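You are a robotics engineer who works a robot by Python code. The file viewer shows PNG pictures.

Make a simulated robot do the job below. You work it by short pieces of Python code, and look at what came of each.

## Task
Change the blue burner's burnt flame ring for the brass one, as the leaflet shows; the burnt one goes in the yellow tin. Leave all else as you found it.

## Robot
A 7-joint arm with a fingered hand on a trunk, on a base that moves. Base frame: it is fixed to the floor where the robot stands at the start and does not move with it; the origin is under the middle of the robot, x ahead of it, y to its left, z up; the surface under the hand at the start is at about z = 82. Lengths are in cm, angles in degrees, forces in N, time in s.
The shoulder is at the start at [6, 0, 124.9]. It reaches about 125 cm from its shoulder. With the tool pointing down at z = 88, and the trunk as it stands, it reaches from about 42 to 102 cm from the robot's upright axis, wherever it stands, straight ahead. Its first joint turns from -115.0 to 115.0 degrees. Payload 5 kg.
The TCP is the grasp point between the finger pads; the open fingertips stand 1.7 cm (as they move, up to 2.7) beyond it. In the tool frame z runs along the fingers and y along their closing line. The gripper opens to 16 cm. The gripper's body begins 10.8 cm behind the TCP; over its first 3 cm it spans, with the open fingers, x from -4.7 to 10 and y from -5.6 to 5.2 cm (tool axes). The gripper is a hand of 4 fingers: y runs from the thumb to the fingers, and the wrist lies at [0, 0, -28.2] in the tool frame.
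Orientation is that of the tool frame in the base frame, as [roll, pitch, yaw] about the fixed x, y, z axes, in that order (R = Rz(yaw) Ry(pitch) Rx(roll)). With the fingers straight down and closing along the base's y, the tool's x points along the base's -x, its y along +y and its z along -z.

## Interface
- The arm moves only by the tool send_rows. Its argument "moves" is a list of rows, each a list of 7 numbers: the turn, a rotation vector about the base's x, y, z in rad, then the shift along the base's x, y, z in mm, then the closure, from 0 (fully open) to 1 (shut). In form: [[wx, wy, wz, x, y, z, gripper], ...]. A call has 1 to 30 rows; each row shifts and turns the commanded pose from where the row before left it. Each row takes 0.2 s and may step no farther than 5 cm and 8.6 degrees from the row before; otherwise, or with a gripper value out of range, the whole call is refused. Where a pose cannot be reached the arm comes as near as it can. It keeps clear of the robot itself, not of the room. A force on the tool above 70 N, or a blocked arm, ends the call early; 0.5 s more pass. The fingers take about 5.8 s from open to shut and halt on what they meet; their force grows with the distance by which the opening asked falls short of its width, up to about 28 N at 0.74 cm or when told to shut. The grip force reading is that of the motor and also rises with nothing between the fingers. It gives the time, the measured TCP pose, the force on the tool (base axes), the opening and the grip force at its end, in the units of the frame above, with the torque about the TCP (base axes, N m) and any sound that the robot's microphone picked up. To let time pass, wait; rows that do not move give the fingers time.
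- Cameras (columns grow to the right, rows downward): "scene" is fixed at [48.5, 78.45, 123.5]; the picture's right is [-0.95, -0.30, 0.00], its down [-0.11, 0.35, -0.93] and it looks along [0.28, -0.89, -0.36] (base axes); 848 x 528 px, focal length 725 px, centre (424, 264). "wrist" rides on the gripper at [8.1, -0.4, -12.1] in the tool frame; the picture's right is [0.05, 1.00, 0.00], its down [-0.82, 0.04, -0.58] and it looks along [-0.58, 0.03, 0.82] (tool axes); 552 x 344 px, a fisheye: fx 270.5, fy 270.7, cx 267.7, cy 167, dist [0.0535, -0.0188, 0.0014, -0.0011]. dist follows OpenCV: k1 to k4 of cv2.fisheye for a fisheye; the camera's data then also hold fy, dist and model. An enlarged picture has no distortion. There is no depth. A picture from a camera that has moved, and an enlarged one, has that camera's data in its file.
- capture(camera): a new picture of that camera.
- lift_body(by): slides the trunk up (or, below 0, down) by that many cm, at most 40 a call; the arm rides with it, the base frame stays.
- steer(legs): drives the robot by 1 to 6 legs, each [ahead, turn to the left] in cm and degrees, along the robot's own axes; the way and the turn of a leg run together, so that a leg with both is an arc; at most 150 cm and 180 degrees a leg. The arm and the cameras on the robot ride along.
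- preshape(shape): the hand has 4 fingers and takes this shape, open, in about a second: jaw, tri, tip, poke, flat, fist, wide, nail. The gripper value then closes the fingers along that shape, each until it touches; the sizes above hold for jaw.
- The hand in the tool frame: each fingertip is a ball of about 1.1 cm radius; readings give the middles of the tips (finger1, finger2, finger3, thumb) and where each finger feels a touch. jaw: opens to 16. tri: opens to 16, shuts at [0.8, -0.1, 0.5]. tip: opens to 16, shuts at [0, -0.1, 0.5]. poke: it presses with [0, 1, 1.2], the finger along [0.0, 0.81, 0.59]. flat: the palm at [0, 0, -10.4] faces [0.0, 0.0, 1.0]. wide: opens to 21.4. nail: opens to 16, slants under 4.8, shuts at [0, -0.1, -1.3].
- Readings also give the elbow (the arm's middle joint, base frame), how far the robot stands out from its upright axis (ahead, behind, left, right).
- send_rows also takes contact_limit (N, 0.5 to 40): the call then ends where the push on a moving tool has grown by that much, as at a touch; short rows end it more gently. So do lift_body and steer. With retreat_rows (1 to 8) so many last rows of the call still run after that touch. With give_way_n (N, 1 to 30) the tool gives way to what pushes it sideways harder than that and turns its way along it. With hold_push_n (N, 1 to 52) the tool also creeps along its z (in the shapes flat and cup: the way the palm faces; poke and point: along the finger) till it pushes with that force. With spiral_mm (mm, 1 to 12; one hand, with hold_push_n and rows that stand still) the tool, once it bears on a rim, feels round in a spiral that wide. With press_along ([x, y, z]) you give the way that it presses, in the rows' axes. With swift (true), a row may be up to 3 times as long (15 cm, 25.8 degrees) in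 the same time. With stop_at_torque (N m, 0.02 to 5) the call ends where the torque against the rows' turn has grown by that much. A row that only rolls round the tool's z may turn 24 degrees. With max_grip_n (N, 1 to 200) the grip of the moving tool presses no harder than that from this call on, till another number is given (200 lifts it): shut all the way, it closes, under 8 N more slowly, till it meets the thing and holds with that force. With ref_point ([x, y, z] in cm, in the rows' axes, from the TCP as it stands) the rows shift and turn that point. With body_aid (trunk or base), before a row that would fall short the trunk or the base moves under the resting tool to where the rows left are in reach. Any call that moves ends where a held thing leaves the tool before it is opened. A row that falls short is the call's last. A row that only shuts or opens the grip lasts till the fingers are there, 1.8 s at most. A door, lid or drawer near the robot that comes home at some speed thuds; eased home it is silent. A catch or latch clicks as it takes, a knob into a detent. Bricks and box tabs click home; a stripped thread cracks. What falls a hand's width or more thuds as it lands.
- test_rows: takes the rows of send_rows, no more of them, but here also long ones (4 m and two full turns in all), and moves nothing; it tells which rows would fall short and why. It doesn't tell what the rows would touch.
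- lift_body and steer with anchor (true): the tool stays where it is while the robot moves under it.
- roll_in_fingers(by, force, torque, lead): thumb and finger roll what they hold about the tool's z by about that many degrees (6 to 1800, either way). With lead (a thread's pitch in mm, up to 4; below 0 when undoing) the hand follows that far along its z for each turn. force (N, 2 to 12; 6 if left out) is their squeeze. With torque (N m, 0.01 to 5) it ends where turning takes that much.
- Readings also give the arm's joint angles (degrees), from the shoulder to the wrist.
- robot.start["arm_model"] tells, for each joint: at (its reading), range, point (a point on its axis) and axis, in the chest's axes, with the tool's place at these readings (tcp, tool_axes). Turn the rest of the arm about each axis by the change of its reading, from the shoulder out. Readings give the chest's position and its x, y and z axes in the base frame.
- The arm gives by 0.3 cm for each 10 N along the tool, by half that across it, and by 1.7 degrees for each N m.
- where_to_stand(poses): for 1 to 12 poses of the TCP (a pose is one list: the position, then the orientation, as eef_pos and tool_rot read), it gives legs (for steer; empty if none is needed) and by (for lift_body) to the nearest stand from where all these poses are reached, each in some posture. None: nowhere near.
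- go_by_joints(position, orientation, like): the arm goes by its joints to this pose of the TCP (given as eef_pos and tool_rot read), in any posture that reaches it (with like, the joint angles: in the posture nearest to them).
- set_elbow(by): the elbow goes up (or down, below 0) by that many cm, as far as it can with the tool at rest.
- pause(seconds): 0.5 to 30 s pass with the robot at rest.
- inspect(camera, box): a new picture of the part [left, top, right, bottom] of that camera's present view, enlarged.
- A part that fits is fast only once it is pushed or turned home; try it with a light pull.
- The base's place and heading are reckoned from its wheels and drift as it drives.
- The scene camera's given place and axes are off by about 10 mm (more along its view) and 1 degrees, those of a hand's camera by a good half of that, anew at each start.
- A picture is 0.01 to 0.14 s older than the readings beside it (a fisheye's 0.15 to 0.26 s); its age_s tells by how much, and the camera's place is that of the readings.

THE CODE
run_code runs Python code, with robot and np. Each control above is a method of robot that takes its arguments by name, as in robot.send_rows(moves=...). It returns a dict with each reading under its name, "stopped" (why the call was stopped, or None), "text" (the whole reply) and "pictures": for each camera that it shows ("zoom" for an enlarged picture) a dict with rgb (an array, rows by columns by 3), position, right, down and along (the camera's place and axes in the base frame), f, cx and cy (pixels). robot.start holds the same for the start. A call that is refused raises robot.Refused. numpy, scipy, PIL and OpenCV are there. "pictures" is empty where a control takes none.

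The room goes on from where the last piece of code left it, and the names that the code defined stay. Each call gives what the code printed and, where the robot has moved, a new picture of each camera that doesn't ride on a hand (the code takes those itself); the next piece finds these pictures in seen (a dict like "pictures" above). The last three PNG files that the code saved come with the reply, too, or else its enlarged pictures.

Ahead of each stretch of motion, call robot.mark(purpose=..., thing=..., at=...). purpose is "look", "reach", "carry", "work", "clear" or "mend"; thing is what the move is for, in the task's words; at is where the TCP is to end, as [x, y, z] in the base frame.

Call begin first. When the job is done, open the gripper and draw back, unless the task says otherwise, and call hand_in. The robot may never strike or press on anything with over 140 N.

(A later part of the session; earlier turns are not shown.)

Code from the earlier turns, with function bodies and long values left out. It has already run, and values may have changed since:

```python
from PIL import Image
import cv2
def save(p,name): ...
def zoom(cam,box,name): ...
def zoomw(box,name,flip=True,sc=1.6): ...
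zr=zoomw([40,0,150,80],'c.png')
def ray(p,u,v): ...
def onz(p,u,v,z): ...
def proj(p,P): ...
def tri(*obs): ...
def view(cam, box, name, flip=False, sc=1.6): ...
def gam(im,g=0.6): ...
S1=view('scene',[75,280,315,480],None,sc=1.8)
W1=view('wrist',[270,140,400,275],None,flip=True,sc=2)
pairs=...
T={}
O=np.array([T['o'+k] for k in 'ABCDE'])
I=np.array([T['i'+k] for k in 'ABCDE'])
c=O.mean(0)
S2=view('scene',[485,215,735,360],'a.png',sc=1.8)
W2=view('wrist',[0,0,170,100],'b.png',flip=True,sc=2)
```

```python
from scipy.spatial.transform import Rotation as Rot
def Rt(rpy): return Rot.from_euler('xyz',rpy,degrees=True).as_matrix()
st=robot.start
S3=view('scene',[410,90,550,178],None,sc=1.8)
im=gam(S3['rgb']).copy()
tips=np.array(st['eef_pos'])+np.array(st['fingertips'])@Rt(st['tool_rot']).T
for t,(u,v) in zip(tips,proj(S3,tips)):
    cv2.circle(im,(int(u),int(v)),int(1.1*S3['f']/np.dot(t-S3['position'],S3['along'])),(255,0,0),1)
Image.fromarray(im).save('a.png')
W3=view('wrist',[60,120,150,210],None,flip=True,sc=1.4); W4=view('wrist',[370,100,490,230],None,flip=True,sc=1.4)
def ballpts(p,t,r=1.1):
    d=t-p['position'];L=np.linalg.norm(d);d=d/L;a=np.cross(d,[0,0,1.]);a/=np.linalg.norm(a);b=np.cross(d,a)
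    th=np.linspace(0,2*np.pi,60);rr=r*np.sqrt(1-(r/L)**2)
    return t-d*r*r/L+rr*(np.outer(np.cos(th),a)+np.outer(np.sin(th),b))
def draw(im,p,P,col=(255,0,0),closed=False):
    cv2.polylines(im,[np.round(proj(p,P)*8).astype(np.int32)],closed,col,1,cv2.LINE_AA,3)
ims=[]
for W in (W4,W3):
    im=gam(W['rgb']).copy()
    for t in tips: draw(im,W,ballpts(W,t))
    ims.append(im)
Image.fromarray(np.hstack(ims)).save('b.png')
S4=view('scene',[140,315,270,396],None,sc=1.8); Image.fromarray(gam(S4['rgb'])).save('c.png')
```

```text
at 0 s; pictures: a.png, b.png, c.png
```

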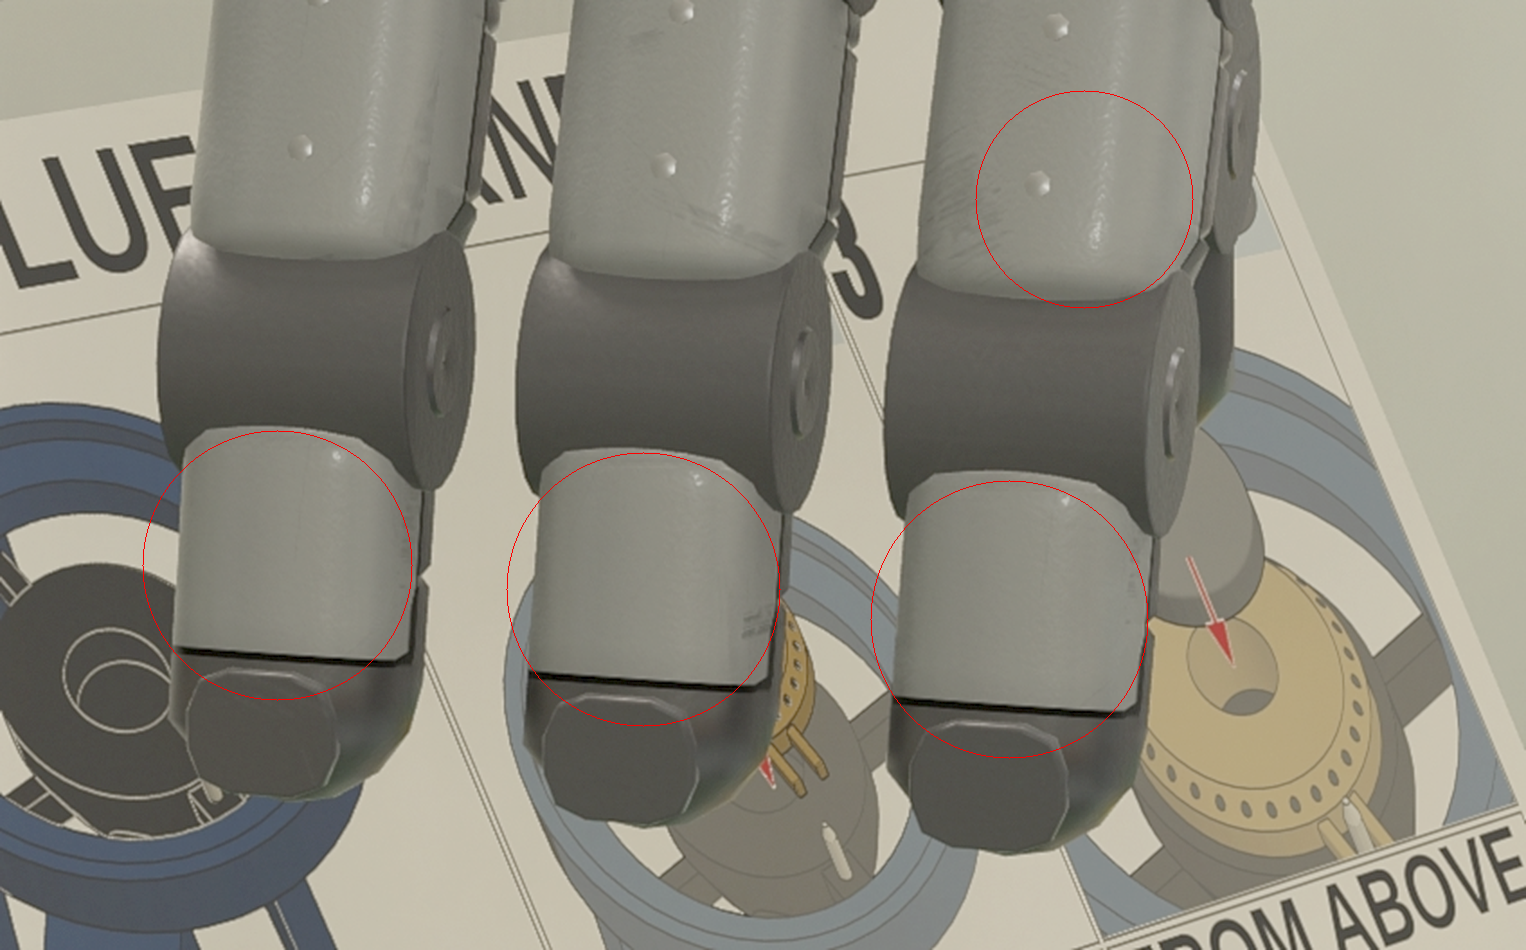

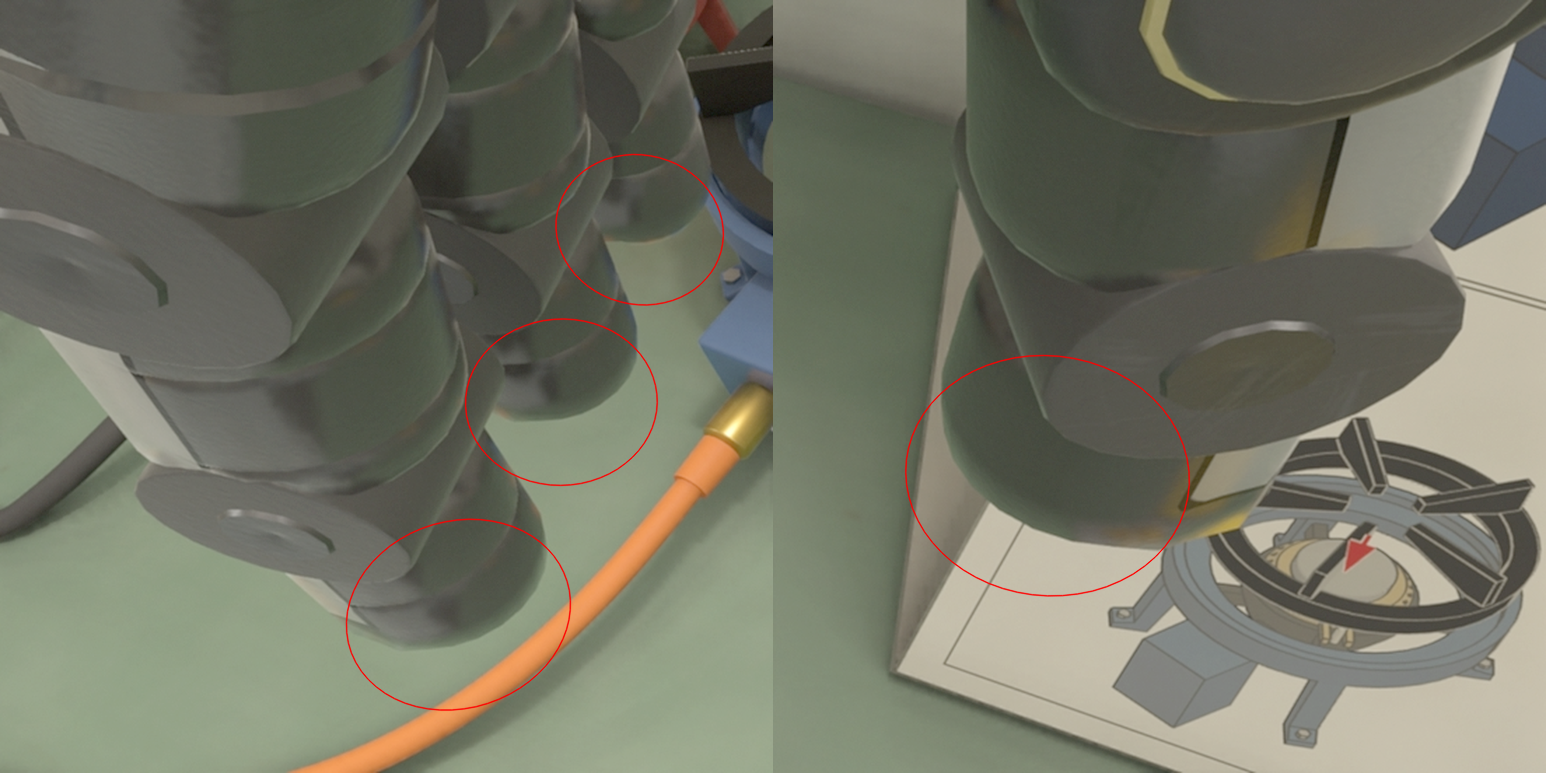

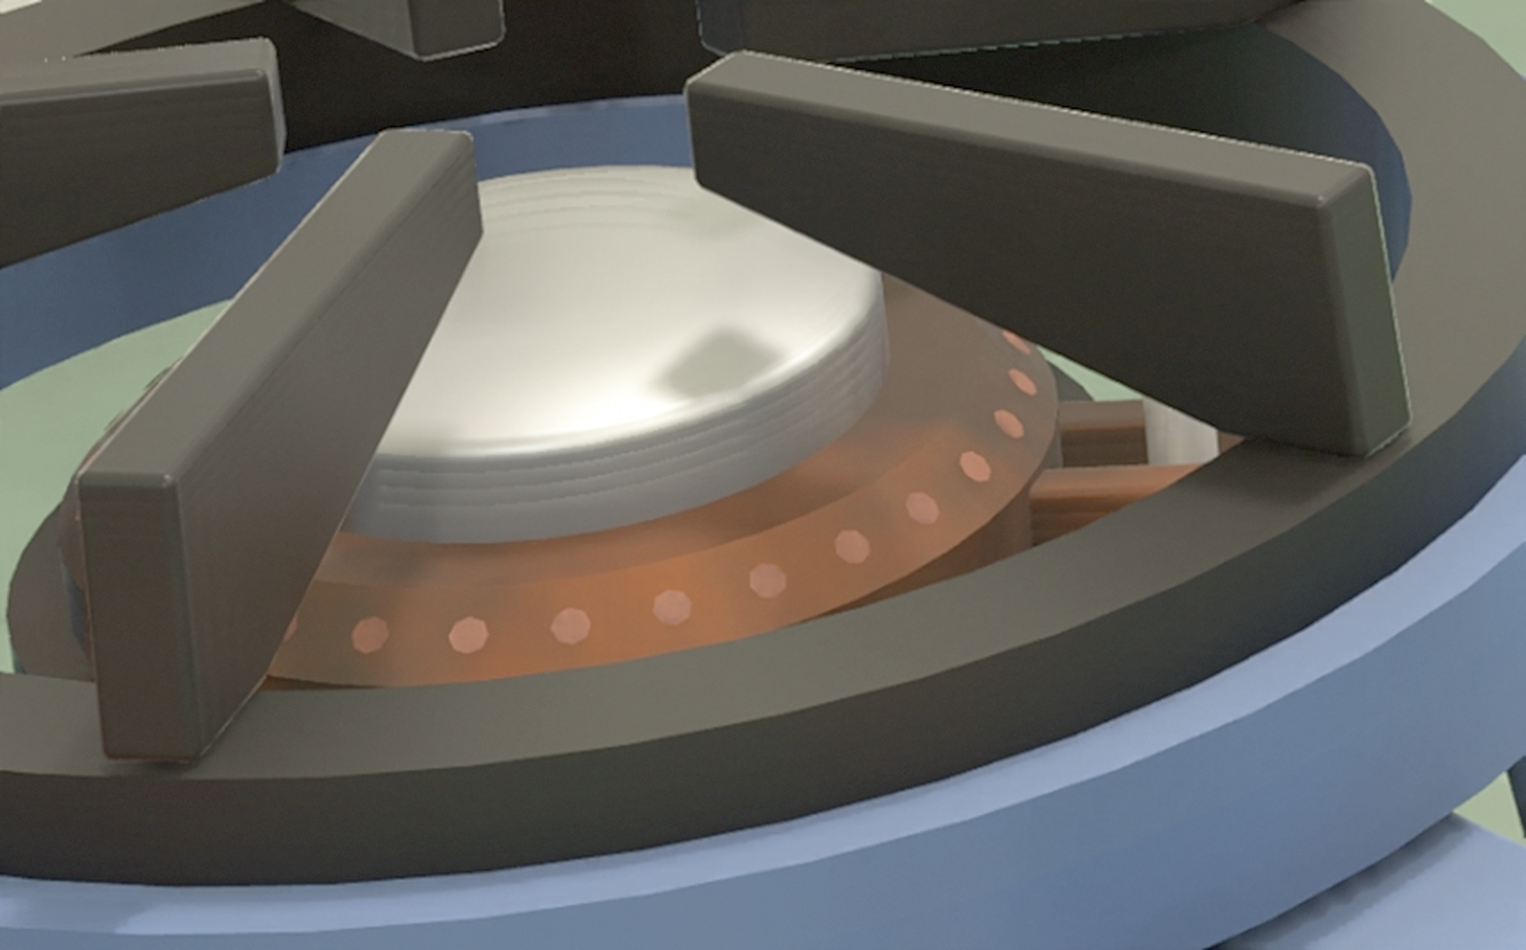

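```python
from scipy.optimize import least_squares
def tag(p,r): p['tp']=np.array(r['eef_pos'],float); p['tR']=Rt(r['tool_rot']); return p
for W in (W1,W2,W3,W4): tag(W,st)
CAL=np.zeros(12)
def cor(p,x=None):
    x=CAL if x is None else x
    q=dict(p)
    if p['cam']=='scene': dp=x[0:3]; dR=Rot.from_rotvec(np.radians(x[3:6])).as_matrix()
    else: dp=p['tR']@x[6:9]; dR=Rot.from_rotvec(p['tR']@np.radians(x[9:12])).as_matrix()
    q['position']=p['position']+dp
    for k in ('right','down','along'): q[k]=dR@p[k]
    return q
OBS=[];FIX=[];LEVEL=[];ZF=[]
for k,(a,b) in pairs.items():
    s=0.06 if k[0]!='b' else 0.1
    OBS+= [(S1,k,*a,s),(W1,k,*b,s)]
for k,(a,b) in {'t1':((54,545),(211,50)),'t2':((582,782),(124,289)),'t3':((1451,413),(1093,1027)),'hole':((516,492),(322,238)),'f1':((656,453),(440,309)),'f2':((701,469),(438,335)),'lf':((584,137),(928,227)),'lf2':((562,124),(923,214)),'lf3':((340,231),(634,110))}.items():
    s=0.1 if k[0]=='t' else 0.06
    OBS+= [(S2,k,*a,s),(W2,k,*b,s)]
FIX+=[(S3,tips[2],295,668,.15),(S3,tips[1],653,692,.15),(S3,tips[0],1018,718,.15)]
for W,i,off in ((W4,0,(-24,-62)),(W4,1,(-18,-64)),(W4,2,(-12,-62)),(W3,3,(38,-52))):
    FIX.append((W,tips[i],*(proj(W,tips[i])[0]+off),.12))
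LEVEL=[[a+k for k in 'ABCDE' for a in 'oi'],['b1','b2'],['t1','t2','t3'],['box1','box2'],['lf2','lf3']]
def BA():
    global CAL,PT
    names=sorted({o[1] for o in OBS}); ix={n:i for i,n in enumerate(names)}
    X0=np.array([tri(*[(cor(o[0]),o[2],o[3]) for o in OBS if o[1]==n])[0] for n in names])
    def res(x):
        X=x[12:].reshape(-1,3);out=[x[0:3]/.8,x[3:6]/.7,x[6:9]/.45,x[9:12]/.4];C={}
        for p,n,u,v,s in OBS+FIX:
            if id(p) not in C: C[id(p)]=cor(p,x)
            o,d=ray(C[id(p)],u,v);P=X[ix[n]] if isinstance(n,str) else n
            out.append(np.cross(d,P-o)/s)
        for L in LEVEL:
            z=np.array([X[ix[n],2] for n in L]);out.append((z-z.mean())/.04)
        for n,z,s in ZF: out.append([(X[ix[n],2]-z)/s])
        return np.concatenate(out)
    s=least_squares(res,np.r_[CAL,X0.ravel()],loss='soft_l1',f_scale=2)
    CAL=s.x[:12];PT={n:s.x[12:].reshape(-1,3)[ix[n]] for n in names}
    sd=np.sqrt(np.diag(np.linalg.inv(s.jac.T@s.jac)))
    print('cal',CAL,'\nsd',sd[:12],'cost',s.cost)
    rr=s.fun[12:12+3*len(OBS+FIX)].reshape(-1,3)
    print('big',[(o[1] if isinstance(o[1],str) else 'fix',o[0]['cam'],round(float(np.linalg.norm(r)*o[4]),2)) for o,r in zip(OBS+FIX,rr) if np.linalg.norm(r)>1.3])
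BA()
for k,v in PT.items(): print(k,v)
print(np.mean([PT[a+k] for k in 'ABCDE' for a in 'oi'],0))
```

```text
cal [-0.74  0.86 -0.33 -1.25 -0.08  0.6   0.27  0.01  0.89 -0.07 -0.03 -0.18] 
sd [0.38 0.57 0.29 0.21 0.21 0.3  0.1  0.12 0.11 0.23 0.23 0.29] cost 11.394682476710294
big [('fix', 'wrist', 0.23)]
b1 [87.2  32.64 82.88]
b2 [82.09 19.18 82.88]
box1 [80.18 30.07 87.45]
box2 [78.51 25.73 87.45]
f1 [ 54.81 -21.57  84.41]
f2 [ 53.72 -20.96  84.37]
hole [ 57.49 -16.38  85.04]
iA [90.86 25.35 92.89]
iB [89.3  23.49 92.89]
iC [90.65 21.46 92.89]
iD [92.98 22.13 92.9 ]
iE [93.02 24.48 92.89]
lf [ 60.1  -53.25  82.27]
lf2 [ 60.71 -52.77  82.79]
lf3 [ 65.49 -40.23  82.8 ]
oA [89.16 31.39 92.9 ]
oB [83.08 23.71 92.91]
oC [88.48 15.58 92.9 ]
oD [97.85 18.15 92.89]
oE [98.29 27.95 92.9 ]
t1 [ 67.84 -14.81  82.89]
t2 [54.67 -6.25 82.88]
t3 [ 36.23 -34.83  82.89]
[91.37 23.37 92.9 ]
at 0 s; pictures: none, as the robot has not moved
```

```python
def circ(c,r,z,n=90):
    t=np.linspace(0,2*np.pi,n); return np.stack([c[0]+r*np.cos(t),c[1]+r*np.sin(t),np.full(n,z)],1)
def fitc(obs,c0,r0,z0,fixc=False,fixz=False,fixr=False):
    def res(x):
        out=[]
        for p,pts in obs:
            q=cor(p);C=proj(q,circ(x[:2],x[2],x[3],721));L=np.dot(np.r_[x[:2],x[3]]-q['position'],q['along'])/q['f']
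            for pt in pts:
                a=C[:-1];b=C[1:]-a;t=np.clip(((pt-a)*b).sum(1)/(b*b).sum(1),0,1);D=a+t[:,None]*b-pt;i=np.argmin((D*D).sum(1))
                out.append((b[i,0]*D[i,1]-b[i,1]*D[i,0])/np.linalg.norm(b[i])*L)
        if fixc: out+=list((x[:2]-c0[:2])*30)
        if fixz: out.append((x[3]-z0)*30)
        if fixr: out.append((x[2]-r0)*30)
        return out
    s=least_squares(res,[c0[0],c0[1],r0,z0]); return s.x,round(float(np.sqrt(np.mean(s.fun**2))),3)
BC=np.array([91.37,23.37])
print('grate top outer',fitc([(S1,[(278,350),(340,430),(450,468),(620,481),(800,462),(1000,400),(1100,330),(1137,250),(1090,180),(780,120),(520,163)]),(W1,[(620,176),(380,238),(300,288),(260,580),(400,655),(550,671),(750,630),(880,535),(944,400),(900,275)])],BC,8.6,90.9))
print('grate top inner',fitc([(S1,[(352,345),(400,405),(500,438),(680,445),(850,415),(1072,250),(760,142)]),(W1,[(620,208),(400,262),(265,480),(330,570),(560,620),(750,572),(887,370)])],BC,7.1,90.9))
print('blue top outer',fitc([(S1,[(243,400),(300,478),(450,532),(620,544),(800,527),(1000,464),(1130,380),(1178,290)]),(W1,[(300,662),(420,712),(560,724),(750,682),(900,578),(978,420)])],BC,9.4,90.1))
print('cap bottom',fitc([(S4,[(350,534),(470,543),(600,531),(750,488),(850,425),(888,360)]),(W1,[(560,509),(620,502),(670,477),(698,440)])],BC,2.6,89.5,fixc=True))
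print('cap top',fitc([(S4,[(390,456),(480,462),(600,451),(750,405),(850,338),(883,280),(620,166),(500,178)]),(W1,[(560,486),(620,479),(670,452),(692,420),(466,415),(500,362),(600,330)])],BC,2.6,90.2))
print('old ring mid edge',fitc([(S4,[(400,686),(600,668),(800,618),(950,545),(1030,475),(1058,400),(60,540)]),(W1,[(560,574),(680,549),(750,492),(421,470),(440,532)])],BC,3.9,89))
print('brass top',fitc([(S2,[(356,492),(400,533),(520,552),(640,533),(675,498),(620,452),(500,435),(400,450)]),(W2,[(248,205),(290,160),(350,185),(400,280),(358,325),(290,292)])],PT['hole'],3.4,85))
print('brass mid',fitc([(S2,[(329,520),(380,565),(520,589),(640,571),(699,528)]),(W2,[(228,210),(280,152),(345,340),(270,303)])],PT['hole'],3.9,84.5,fixc=True))
print('brass low',fitc([(S2,[(330,548),(380,594),(520,618),(640,600),(697,556)])],PT['hole'],3.9,84,fixc=True))
print('hole',fitc([(S2,[(453,490),(516,469),(579,495),(516,515)]),(W2,[(293,225),(310,206),(351,250),(333,270)])],PT['hole'],1.3,85))
for a,b in [((604,290),(582,268)),((1017,429),(583,563)),((1376,296),(1140,975)),((965,175),(1035,530))]: print('tin',tri((cor(S2),*a),(cor(W2),*b)))
print('pin',onz(cor(W1),637,565,89.5),onz(cor(W1),637,565,89.8))
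P0=dict(robot.start['pictures']['scene'],cam='scene');q=cor(P0)
for n,uv in dict(wall1=(60,372),wall2=(340,268),leafL=(446,301),leafB=(352,272),edge1=(628,527),edge2=(847,250),hose1=(305,440),hose2=(350,480),hose3=(366,527),redfoot=(76,512)).items(): print(n,onz(q,*uv,82.1))
```

```text
grate top outer (array([91.38, 23.32,  8.72, 90.48]), 0.064)
grate top inner (array([91.34, 23.39,  7.37, 90.55]), 0.035)
blue top outer (array([91.4 , 23.32,  9.44, 89.55]), 0.088)
cap bottom (array([91.37, 23.37,  2.72, 89.43]), 0.032)
cap top (array([91.36, 23.37,  2.8 , 90.25]), 0.036)
old ring mid edge (array([91.32, 23.38,  4.2 , 88.88]), 0.043)
brass top (array([ 57.54, -16.42,   3.62,  85.03]), 0.073)
brass mid (array([ 57.49, -16.38,   4.24,  84.38]), 0.122)
brass low (array([ 57.49, -16.38,   4.18,  83.71]), 0.097)
hole (array([ 57.51, -16.38,   1.41,  85.05]), 0.013)
tin (array([ 56.9 , -28.25,  86.04]), [0.05, 0.05])
tin (array([ 46.74, -21.85,  85.94]), [0.02, 0.02])
tin (array([ 38.59, -33.88,  86.06]), [0.11, 0.11])
tin (array([ 48.7 , -41.3 ,  85.94]), [0.01, 0.01])
pin [86.9  21.33 89.5 ] [86.61 21.22 89.8 ]
wall1 [111.24  21.11  82.1 ]
wall2 [ 94.85 -21.32  82.1 ]
leafL [ 74.67 -13.75  82.1 ]
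leafB [ 92.27 -20.26  82.1 ]
edge1 [46.73 27.36 82.1 ]
edge2 [ 14.43 -58.6   82.1 ]
hose1 [77.88 24.52 82.1 ]
hose2 [71.1  28.94 82.1 ]
hose3 [67.34 34.27 82.1 ]
redfoot [91.38 40.36 82.1 ]
at 0 s; pictures: none, as the robot has not moved
```

```python
from scipy.interpolate import splprep, splev
LAST=st; G=0.0
def Rpsi(psi): return Rot.from_euler('z',psi,degrees=True).as_matrix()@np.diag([-1.,1,-1])
def ydir(psi): return np.array([-np.sin(np.radians(psi)),np.cos(np.radians(psi)),0])
def show(r):
    for k in r:
        if k not in('text','pictures','elbow','chest axes','stands out','trunk travel left (down, up)','arm_model'): print(k,':',r[k],end=' | ')
    print()
def path(P,rad=5):
    P=[np.array(p,float) for p in P];out=[P[0]]
    for i in range(1,len(P)-1):
        a,b,c=P[i-1],P[i],P[i+1];la,lc=np.linalg.norm(a-b),np.linalg.norm(c-b)
        s=b+(a-b)/la*min(rad,la*(.6 if i==1 else .5));e=b+(c-b)/lc*min(rad,lc*(.6 if i==len(P)-2 else .5))
        for t in np.linspace(0,1,20): out.append((1-t)**2*s+2*t*(1-t)*b+t*t*e)
    out.append(P[-1]);out=np.array(out);d=np.r_[0,np.cumsum(np.linalg.norm(np.diff(out,axis=0),axis=1))]
    return out,d
def plan(wps,psi,g=None,v=3.5,rad=5,rspan=(0,1),gspan=(0,1),R1=None,n=None):
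    p0=np.array(LAST['eef_pos'],float);R0=Rt(LAST['tool_rot'])
    rv=np.zeros(3) if psi is None and R1 is None else Rot.from_matrix((Rpsi(psi) if R1 is None else R1)@R0.T).as_rotvec()
    out,d=path([p0]+list(wps),rad);L=d[-1]
    if n is None: n=int(min(30,max(2,np.ceil(L/v)+3,np.ceil(np.degrees(np.linalg.norm(rv))/(rspan[1]-rspan[0])/5.5)+3)))
    w=np.minimum(1,np.minimum(np.arange(n)+.6,n-np.arange(n)-.4)/3.);s=np.r_[0,np.cumsum(w)]/w.sum()
    P=np.stack([np.interp(s*L,d,out[:,k]) for k in range(3)],1)
    sr=np.clip((s-rspan[0])/(rspan[1]-rspan[0]),0,1);sg=np.clip((s-gspan[0])/(gspan[1]-gspan[0]),0,1)
    g=G if g is None else g
    return [[*map(float,rv*(sr[i+1]-sr[i])),*map(float,(P[i+1]-P[i])*10),float(G+(g-G)*sg[i+1])] for i in range(n)]
def send(rows,**kw):
    global LAST,G
    LAST=robot.send_rows(moves=rows,**kw);G=rows[-1][6];show(LAST);return LAST
def go(wps,psi,g=None,v=3.5,rad=5,rspan=(0,1),gspan=(0,1),n=None,R1=None,**kw): return send(plan(wps,psi,g,v,rad,rspan,gspan,R1,n),**kw)
def wview(P,half,name=None,sc=2,g=.6):
    p=tag(dict(robot.capture(camera='wrist')['pictures']['wrist'],cam='wrist'),LAST);u,v=proj(cor(p),np.array(P,float))[0]
    W=tag(view('wrist',[max(0,u-half),max(0,v-half),min(552,u+half),min(344,v+half)],None,flip=True,sc=sc),LAST)
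    if name: Image.fromarray(gam(W['rgb'],g)).save(name)
    return W
def sview(P,half,name=None,sc=1.5,g=.6):
    u,v=proj(cor(P0),np.array(P,float))[0];h=half*528/848
    S=view('scene',[max(0,u-half),max(0,v-h),min(848,u+half),min(528,v+h)],None,sc=sc)
    if name: Image.fromarray(gam(S['rgb'],g)).save(name)
    return S
PSG=-20.3
GP=np.r_[BC,100]-1.35*ydir(PSG)
rows=plan([GP+[-2,-1,3],GP],PSG)
print(robot.test_rows(moves=rows)['text'])
robot.mark(purpose='reach',thing='pan support of the blue burner',at=[float(GP[0]),float(GP[1]),92.6])
send(rows)
W5=wview([*BC,91],130,'a.png',sc=2.2)
```

```text
every row is in reach
fingertips at the last pose, as now bent (base frame): [[91.2, 31.6, 99.4], [94.0, 30.6, 99.4], [96.8, 29.6, 99.4], [87.7, 13.5, 99.6]]
stopped : None | clock : 3.1 | eef_pos : [90.76, 22.29, 100.14] | tool_rot : [-179.9, -0.1, 159.9] | ft_force : [-0.1, 0.3, -0.3] | torque : [-0.02, -0.01, 0.01] | width : 16.01 | grasp_force : 0.0 | shape : jaw | fingertips : [[3.05, 9.03, 0.64], [0.03, 9.09, 0.66], [-3.03, 9.05, 0.58], [0.02, -9.19, 0.45]] | joint angles : [-9.9, 59.8, 10.0, 59.2, -9.7, 61.8, -50.4] | joints allow a turn about the tool's z of : [250.0, -140.0] | robot x, y, heading : [0.16, 0.1, -0.0] | chest position : [0.02, -0.0, 124.85] |
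at 3 s; pictures: scene, a.png
```

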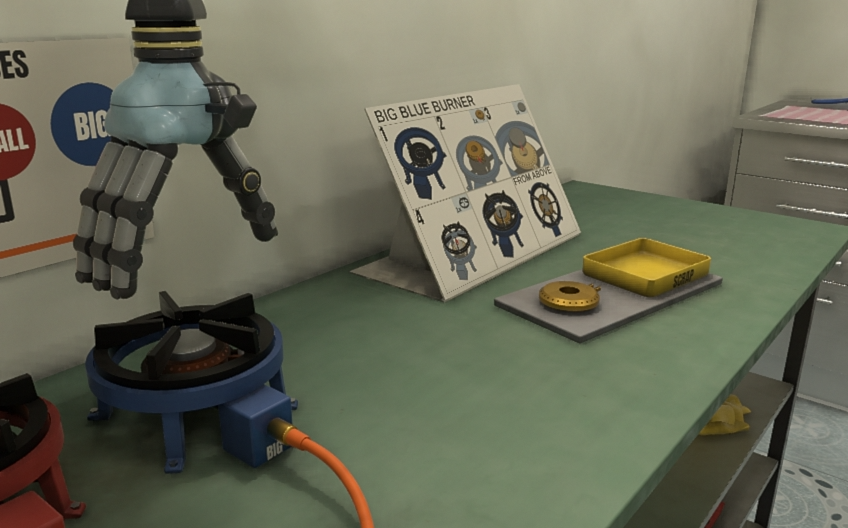

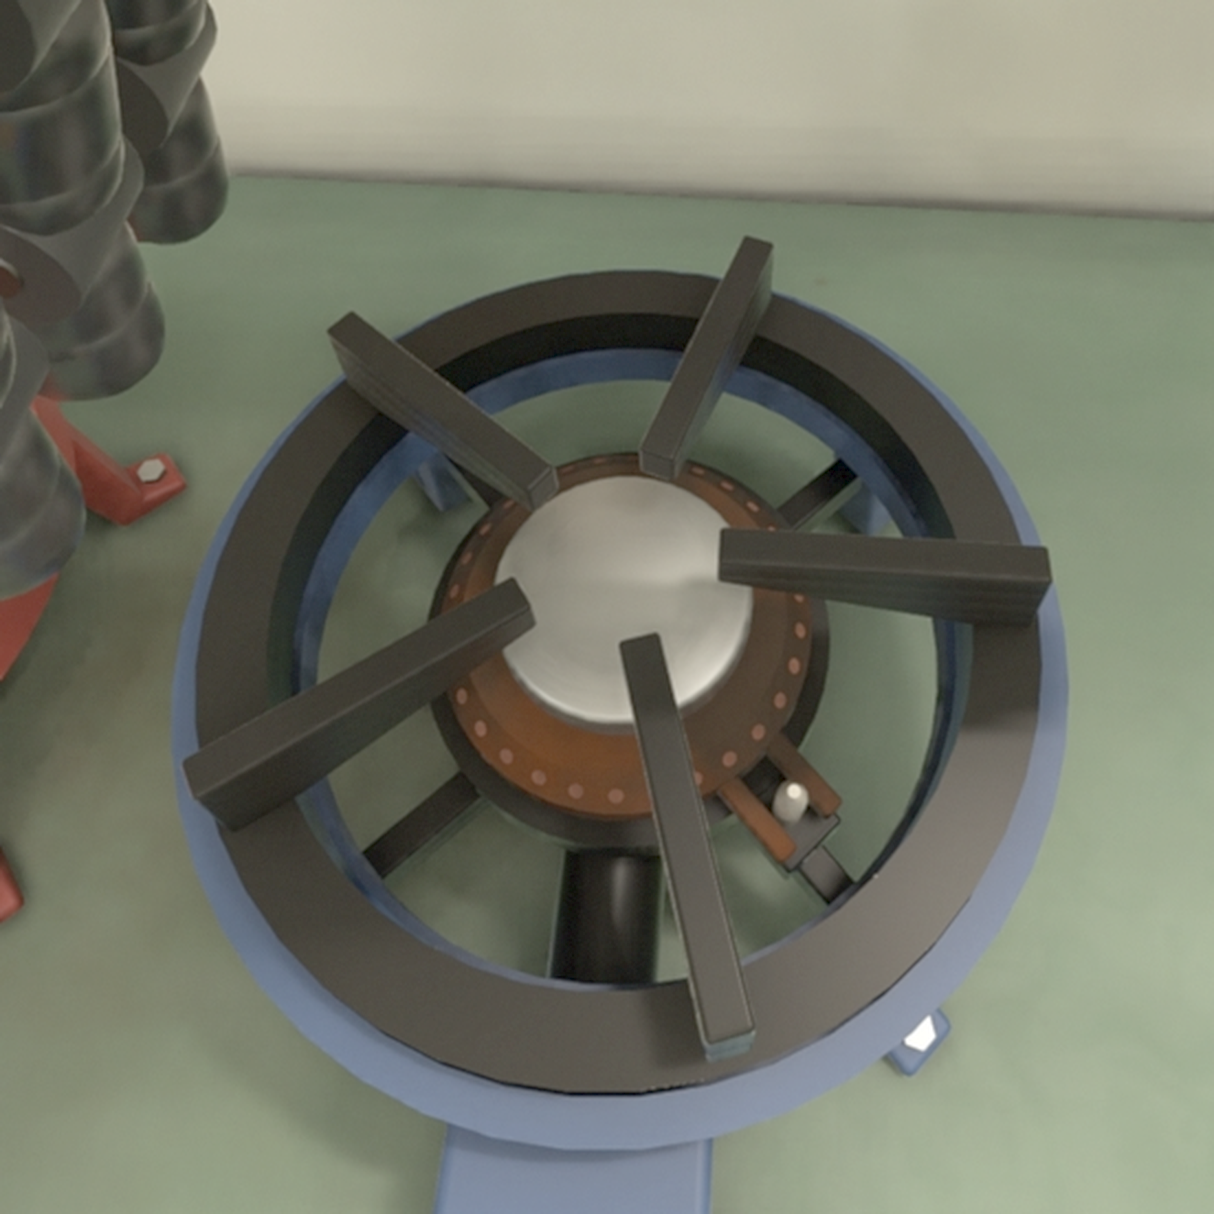

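```python
for k,uv in dict(oA=(191,779),oB=(729,1039),oC=(1048,564),oD=(760,241),oE=(340,321),iA=(523,592),iB=(640,639),iC=(723,545),iD=(659,455),iE=(541,478),b2=(919,1032)).items():
    print(k,proj(cor(W5),PT[k])[0]-uv,end=' '); OBS.append((W5,k,*uv,.05))
OBS+=[(W5,'pin',794,790,.05),(W1,'pin',637,565,.05)]
BA()
for k,v in PT.items(): print(k,v,end='; ')
GC=np.mean([PT[a+k] for k in 'ABCDE' for a in 'oi'],0);print('\n',GC)
print([(round(np.degrees(np.arctan2(*(PT[k]-GC)[1::-1])),1),round(np.linalg.norm((PT[k]-GC)[:2]),2)) for k in ['oA','oB','oC','oD','oE','pin','b2']])
L=view('scene',[360,80,590,305],None,sc=1)
L1=view('scene',[360,80,560,205],None,sc=2.2)
# straighten the leaflet
src=np.float32([[366,108],[521,85],[581,237],[446,301]])
def toL(L,uv): return np.float32([[(u-424)/725.3*L['f']+L['cx'],(v-264)/725.3*L['f']+L['cy']] for u,v in uv])
H=cv2.getPerspectiveTransform(toL(L1,src),np.float32([[0,0],[1500,0],[1500,1060],[0,1060]]))
a=cv2.warpPerspective(L1['rgb'],H,(1500,1060),flags=cv2.INTER_CUBIC)
L2=view('scene',[390,165,600,305],None,sc=2.2)
H=cv2.getPerspectiveTransform(toL(L2,src),np.float32([[0,0],[1500,0],[1500,1060],[0,1060]]))
b=cv2.warpPerspective(L2['rgb'],H,(1500,1060),flags=cv2.INTER_CUBIC)
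a[570:]=b[570:];Image.fromarray(gam(a,.7)).save('a.png')
```

```text
oA [12.42 13.98] oB [20.85  8.05] oC [13.32  8.79] oD [10.1   8.62] oE [10.61 10.94] iA [10.63 10.4 ] iB [10.87 12.3 ] iC [10.62 11.01] iD [7.41 8.62] iE [12.74 14.46] b2 [11.37  9.7 ] cal [-1.04  1.3  -0.22 -1.19 -0.31  0.73  0.36 -0.04  0.91 -0.11 -0.34 -0.26] 
sd [0.17 0.21 0.25 0.19 0.16 0.12 0.07 0.09 0.09 0.2  0.13 0.1 ] cost 16.097124849585835
big [('fix', 'wrist', 0.22)]
b1 [87.53 32.83 82.74]; b2 [82.39 19.27 82.74]; box1 [80.43 30.22 87.33]; box2 [78.74 25.84 87.33]; f1 [ 54.96 -21.77  84.15]; f2 [ 53.87 -21.16  84.11]; hole [ 57.65 -16.56  84.8 ]; iA [91.15 25.48 92.86]; iB [89.6  23.6  92.87]; iC [90.96 21.55 92.87]; iD [93.29 22.21 92.88]; iE [93.4  24.62 92.87]; lf [ 60.36 -53.67  81.99]; lf2 [ 60.97 -53.16  82.52]; lf3 [ 65.76 -40.58  82.53]; oA [89.45 31.56 92.87]; oB [83.29 23.88 92.88]; oC [88.76 15.66 92.87]; oD [98.25 18.24 92.88]; oE [98.7  28.12 92.88]; pin [86.89 21.31 89.75]; t1 [ 68.1  -15.02  82.62]; t2 [54.8  -6.37 82.6 ]; t3 [ 36.32 -35.02  82.61]; 
 [91.69 23.49 92.87]
[(np.float64(105.5), np.float64(8.37)), (np.float64(177.3), np.float64(8.41)), (np.float64(-110.5), np.float64(8.36)), (np.float64(-38.7), np.float64(8.4)), (np.float64(33.4), np.float64(8.4)), (np.float64(-155.5), np.float64(5.27)), (np.float64(-155.5), np.float64(10.21))]
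at 3 s; pictures: a.png
```

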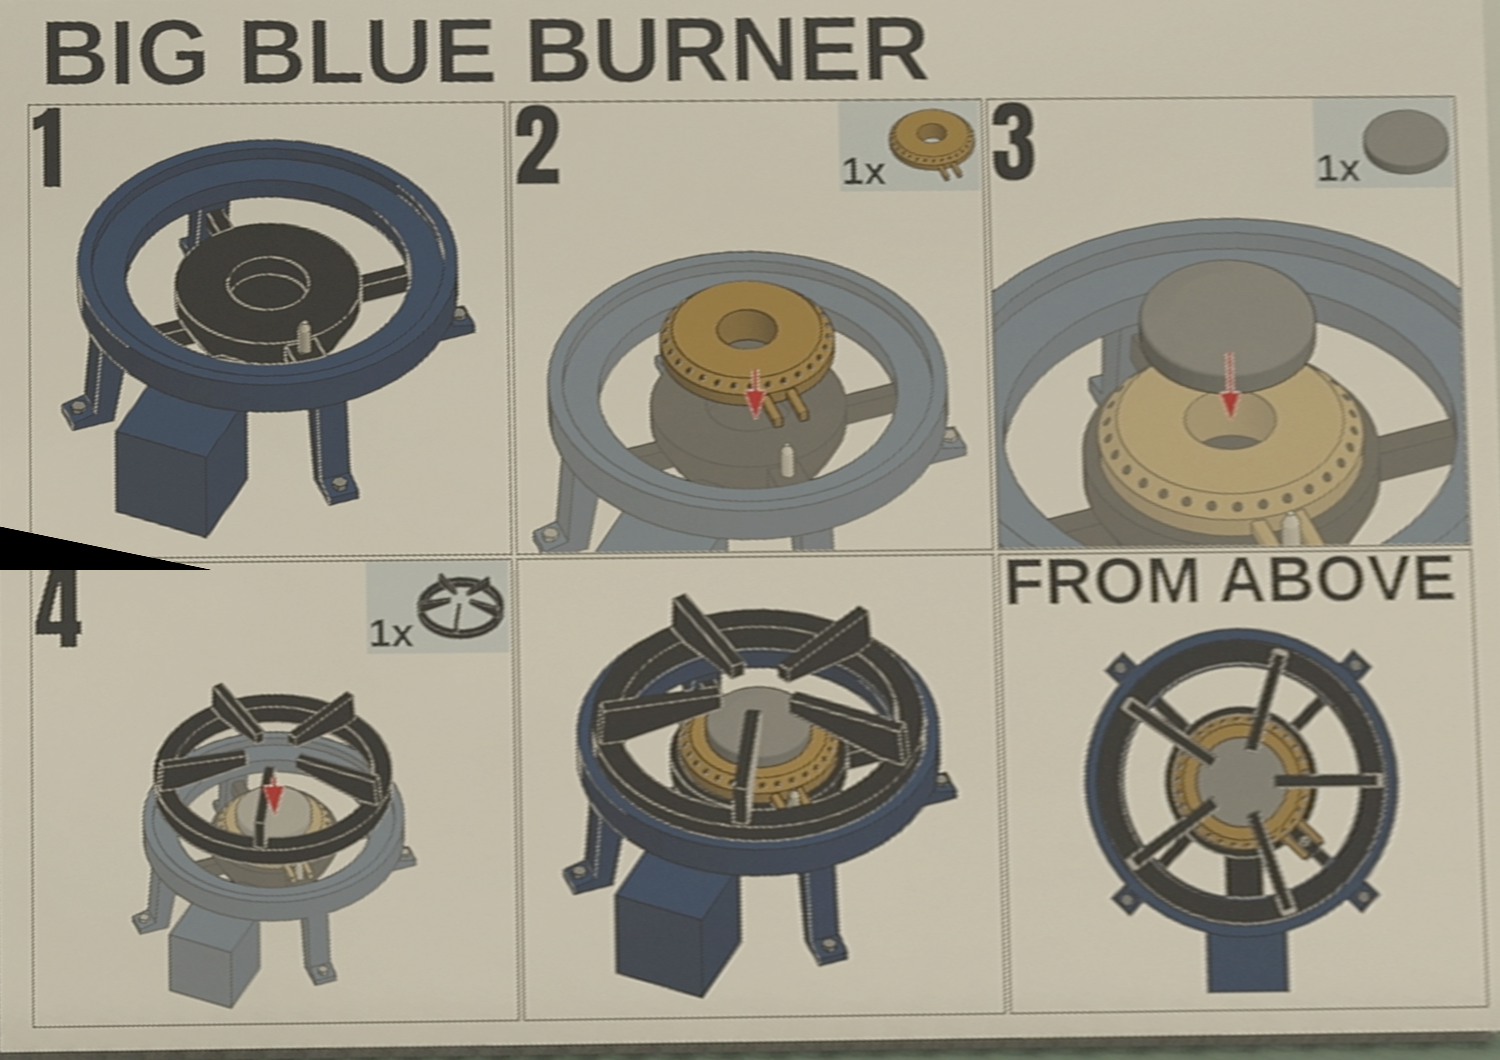

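```python
PSG=-20.5
GP=np.r_[GC[:2],92.8]-1.38*ydir(PSG)
print(GP)
go([GP+[0,0,3.5],GP],PSG,g=0.04,v=2,rad=1.5,contact_limit=6)
W6=wview([*GC[:2],92],170,'a.png',sc=2)
S5=sview([*GC[:2],93],150,'b.png')
```

```text
[91.2 22.2 92.8]
stopped : None | clock : 6.7 | eef_pos : [91.34, 22.24, 92.84] | tool_rot : [180.0, 0.0, 159.6] | ft_force : [0.1, -0.5, 0.1] | torque : [0.0, 0.02, 0.04] | width : 15.51 | grasp_force : 0.1 | shape : jaw | fingertips : [[3.03, 8.84, 0.74], [-0.01, 8.78, 0.71], [-3.0, 8.79, 0.78], [-0.02, -9.01, 0.47]] | joint angles : [-10.1, 65.3, 9.5, 57.6, -10.1, 57.8, -50.0] | joints allow a turn about the tool's z of : [250.0, -140.0] | robot x, y, heading : [0.16, 0.1, -0.0] | chest position : [0.04, -0.01, 124.85] |
at 7 s; pictures: scene, a.png, b.png
```

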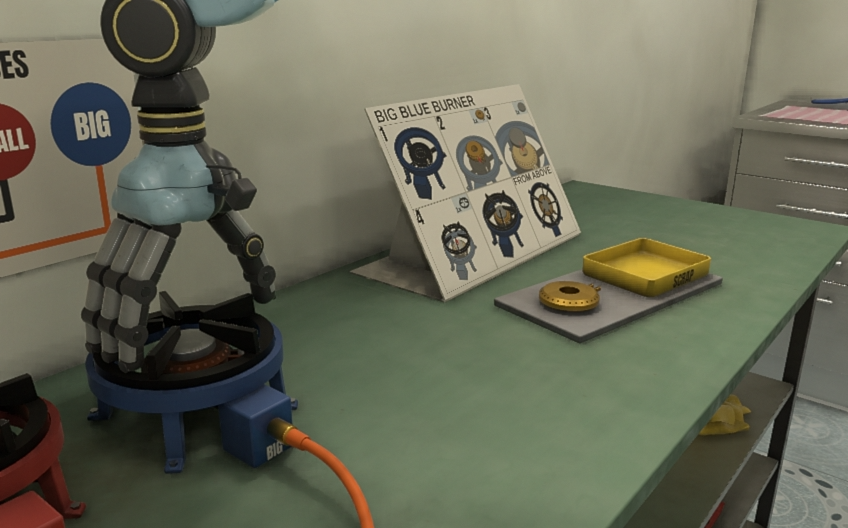

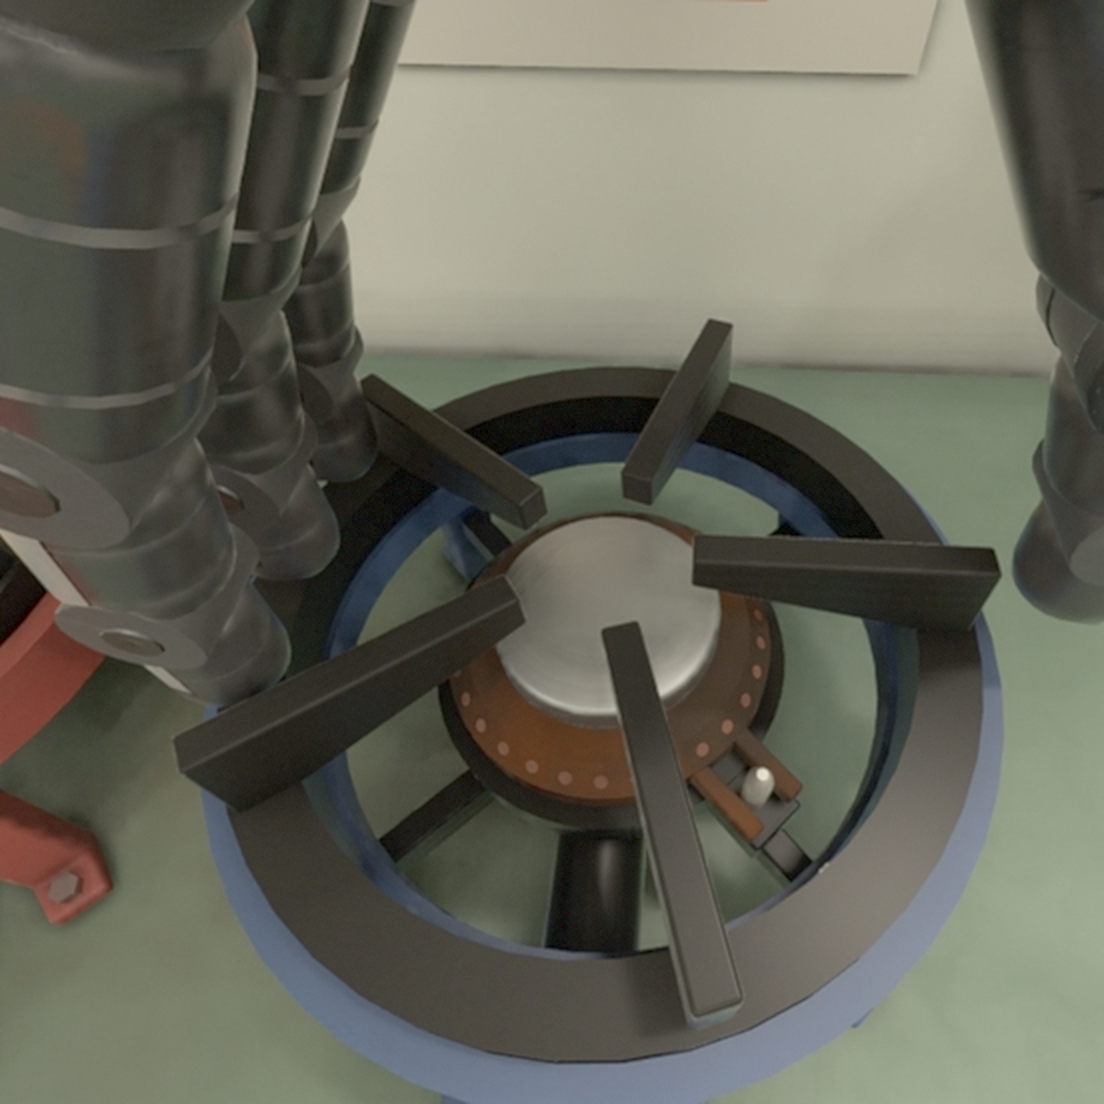

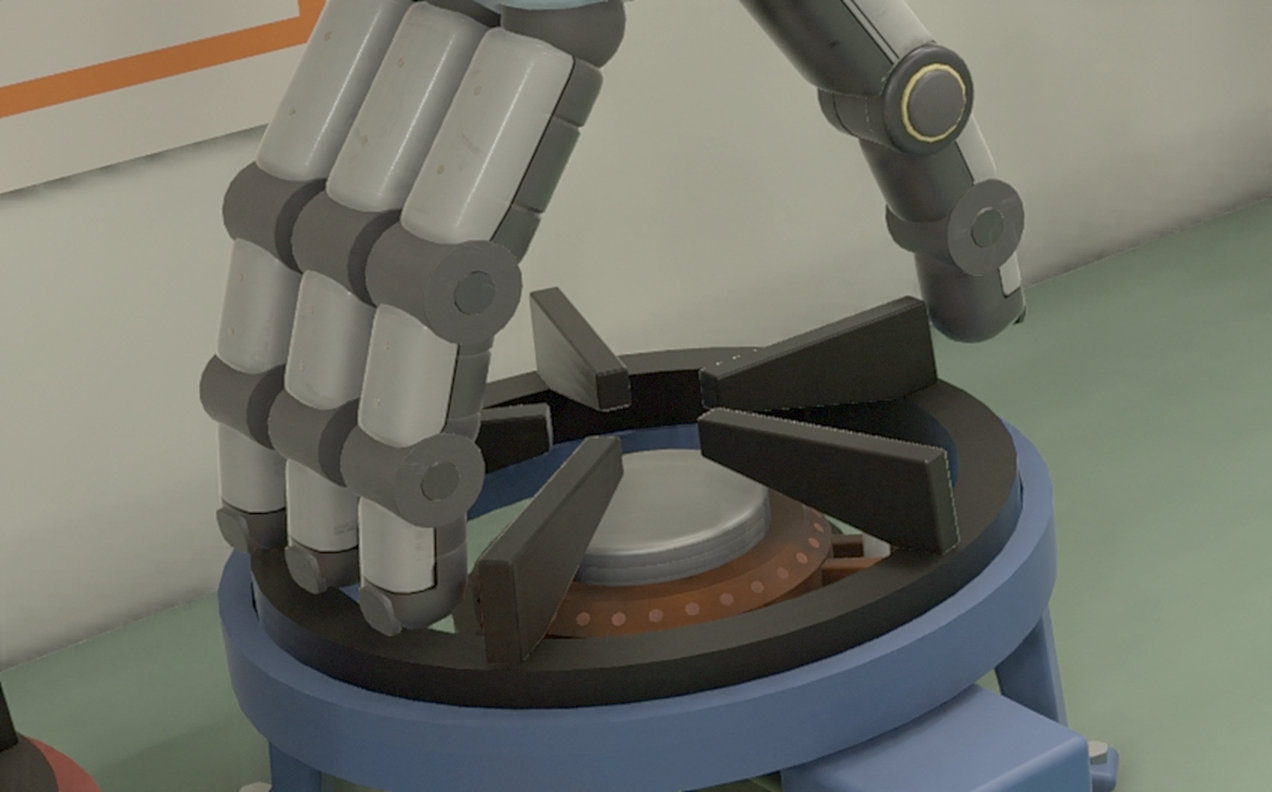

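```python
for k,uv in dict(oA=(178,755),oB=(716,1009),oC=(997,562),oD=(721,321),oE=(367,383),iA=(510,586),iB=(619,626),iC=(697,546),iD=(637,477),iE=(531,496),pin=(763,774)).items():
    print(k,proj(cor(W6),PT[k])[0]-uv,end=' '); OBS.append((W6,k,*uv,.05))
BA()
GC=np.mean([PT[a+k] for k in 'ABCDE' for a in 'oi'],0);print(GC,PT['oC'],PT['pin'])
def tipsw(r=None):
    r=LAST if r is None else r
    return np.array(r['eef_pos'])+np.array(r['fingertips'])@Rt(r['tool_rot']).T
tp=tipsw();print(tp)
Wt=wview(tp[3],50,sc=1.4);St=sview(tp[3],70,sc=1.464)
ims=[]
for W in (Wt,St):
    im=gam(W['rgb']).copy();q=cor(W)
    draw(im,q,ballpts(q,tp[3]));ims.append(im[:772])
Image.fromarray(np.hstack(ims)).save('a.png')
print('grate top outer',fitc([(S1,[(278,350),(340,430),(450,468),(620,481),(800,462),(1000,400),(1100,330),(1137,250),(1090,180),(780,120),(520,163)]),(W5,[(630,270),(450,312),(270,462),(195,690),(300,950),(600,1093),(900,975),(1041,680),(950,415)])],GC,8.6,90.9))
print('grate top inner',fitc([(S1,[(352,345),(400,405),(500,438),(680,445),(850,415),(1072,250),(760,142)]),(W5,[(630,313),(268,660),(400,915),(600,986),(875,878),(972,660)])],GC,7.1,90.9))
print('ledge inner top',fitc([(S1,[(760,206),(620,226),(450,292),(390,347)]),(W5,[(630,349),(500,378),(300,650),(800,405)]),(W6,[(600,432),(780,485),(330,650)])],GC,7.1,89.3,fixc=True))
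```

```text
oA [ -1.93 -12.48] oB [ -5.22 -17.03] oC [ -8.24 -10.22] oD [-4.08 -4.54] oE [-8.11 -8.8 ] iA [-3.38 -7.9 ] iB [-4.6  -9.16] iC [-6.64 -6.59] iD [-6.25 -7.78] iE [-3.21 -6.32] pin [ -7.1  -10.42] cal [-1.12  1.53 -0.41 -1.41 -0.14  0.78  0.28  0.04  0.83  0.24 -0.1  -0.28] 
sd [0.17 0.18 0.24 0.18 0.14 0.11 0.07 0.08 0.08 0.13 0.08 0.09] cost 48.02781060260679
big [('oA', 'wrist', 0.09), ('oB', 'wrist', 0.11), ('oC', 'wrist', 0.08), ('iE', 'wrist', 0.09), ('oA', 'wrist', 0.09), ('oD', 'wrist', 0.07), ('oE', 'wrist', 0.14), ('iE', 'wrist', 0.11), ('pin', 'wrist', 0.1), ('oA', 'wrist', 0.09), ('oB', 'wrist', 0.13), ('oC', 'wrist', 0.14), ('oE', 'wrist', 0.1), ('iC', 'wrist', 0.07), ('iD', 'wrist', 0.08), ('pin', 'wrist', 0.11)]
[91.71 23.44 92.67] [88.76 15.53 92.69] [86.81 21.21 89.62]
[[91.58 31.58 92.1 ]
 [94.41 30.47 92.13]
 [97.22 29.43 92.06]
 [88.22 13.79 92.37]]
grate top outer (array([91.75, 23.42,  8.89, 90.27]), 0.076)
grate top inner (array([91.8 , 23.39,  7.47, 90.25]), 0.049)
ledge inner top (array([91.71, 23.44,  7.32, 88.81]), 0.071)
at 7 s; pictures: none, as the robot has not moved
```

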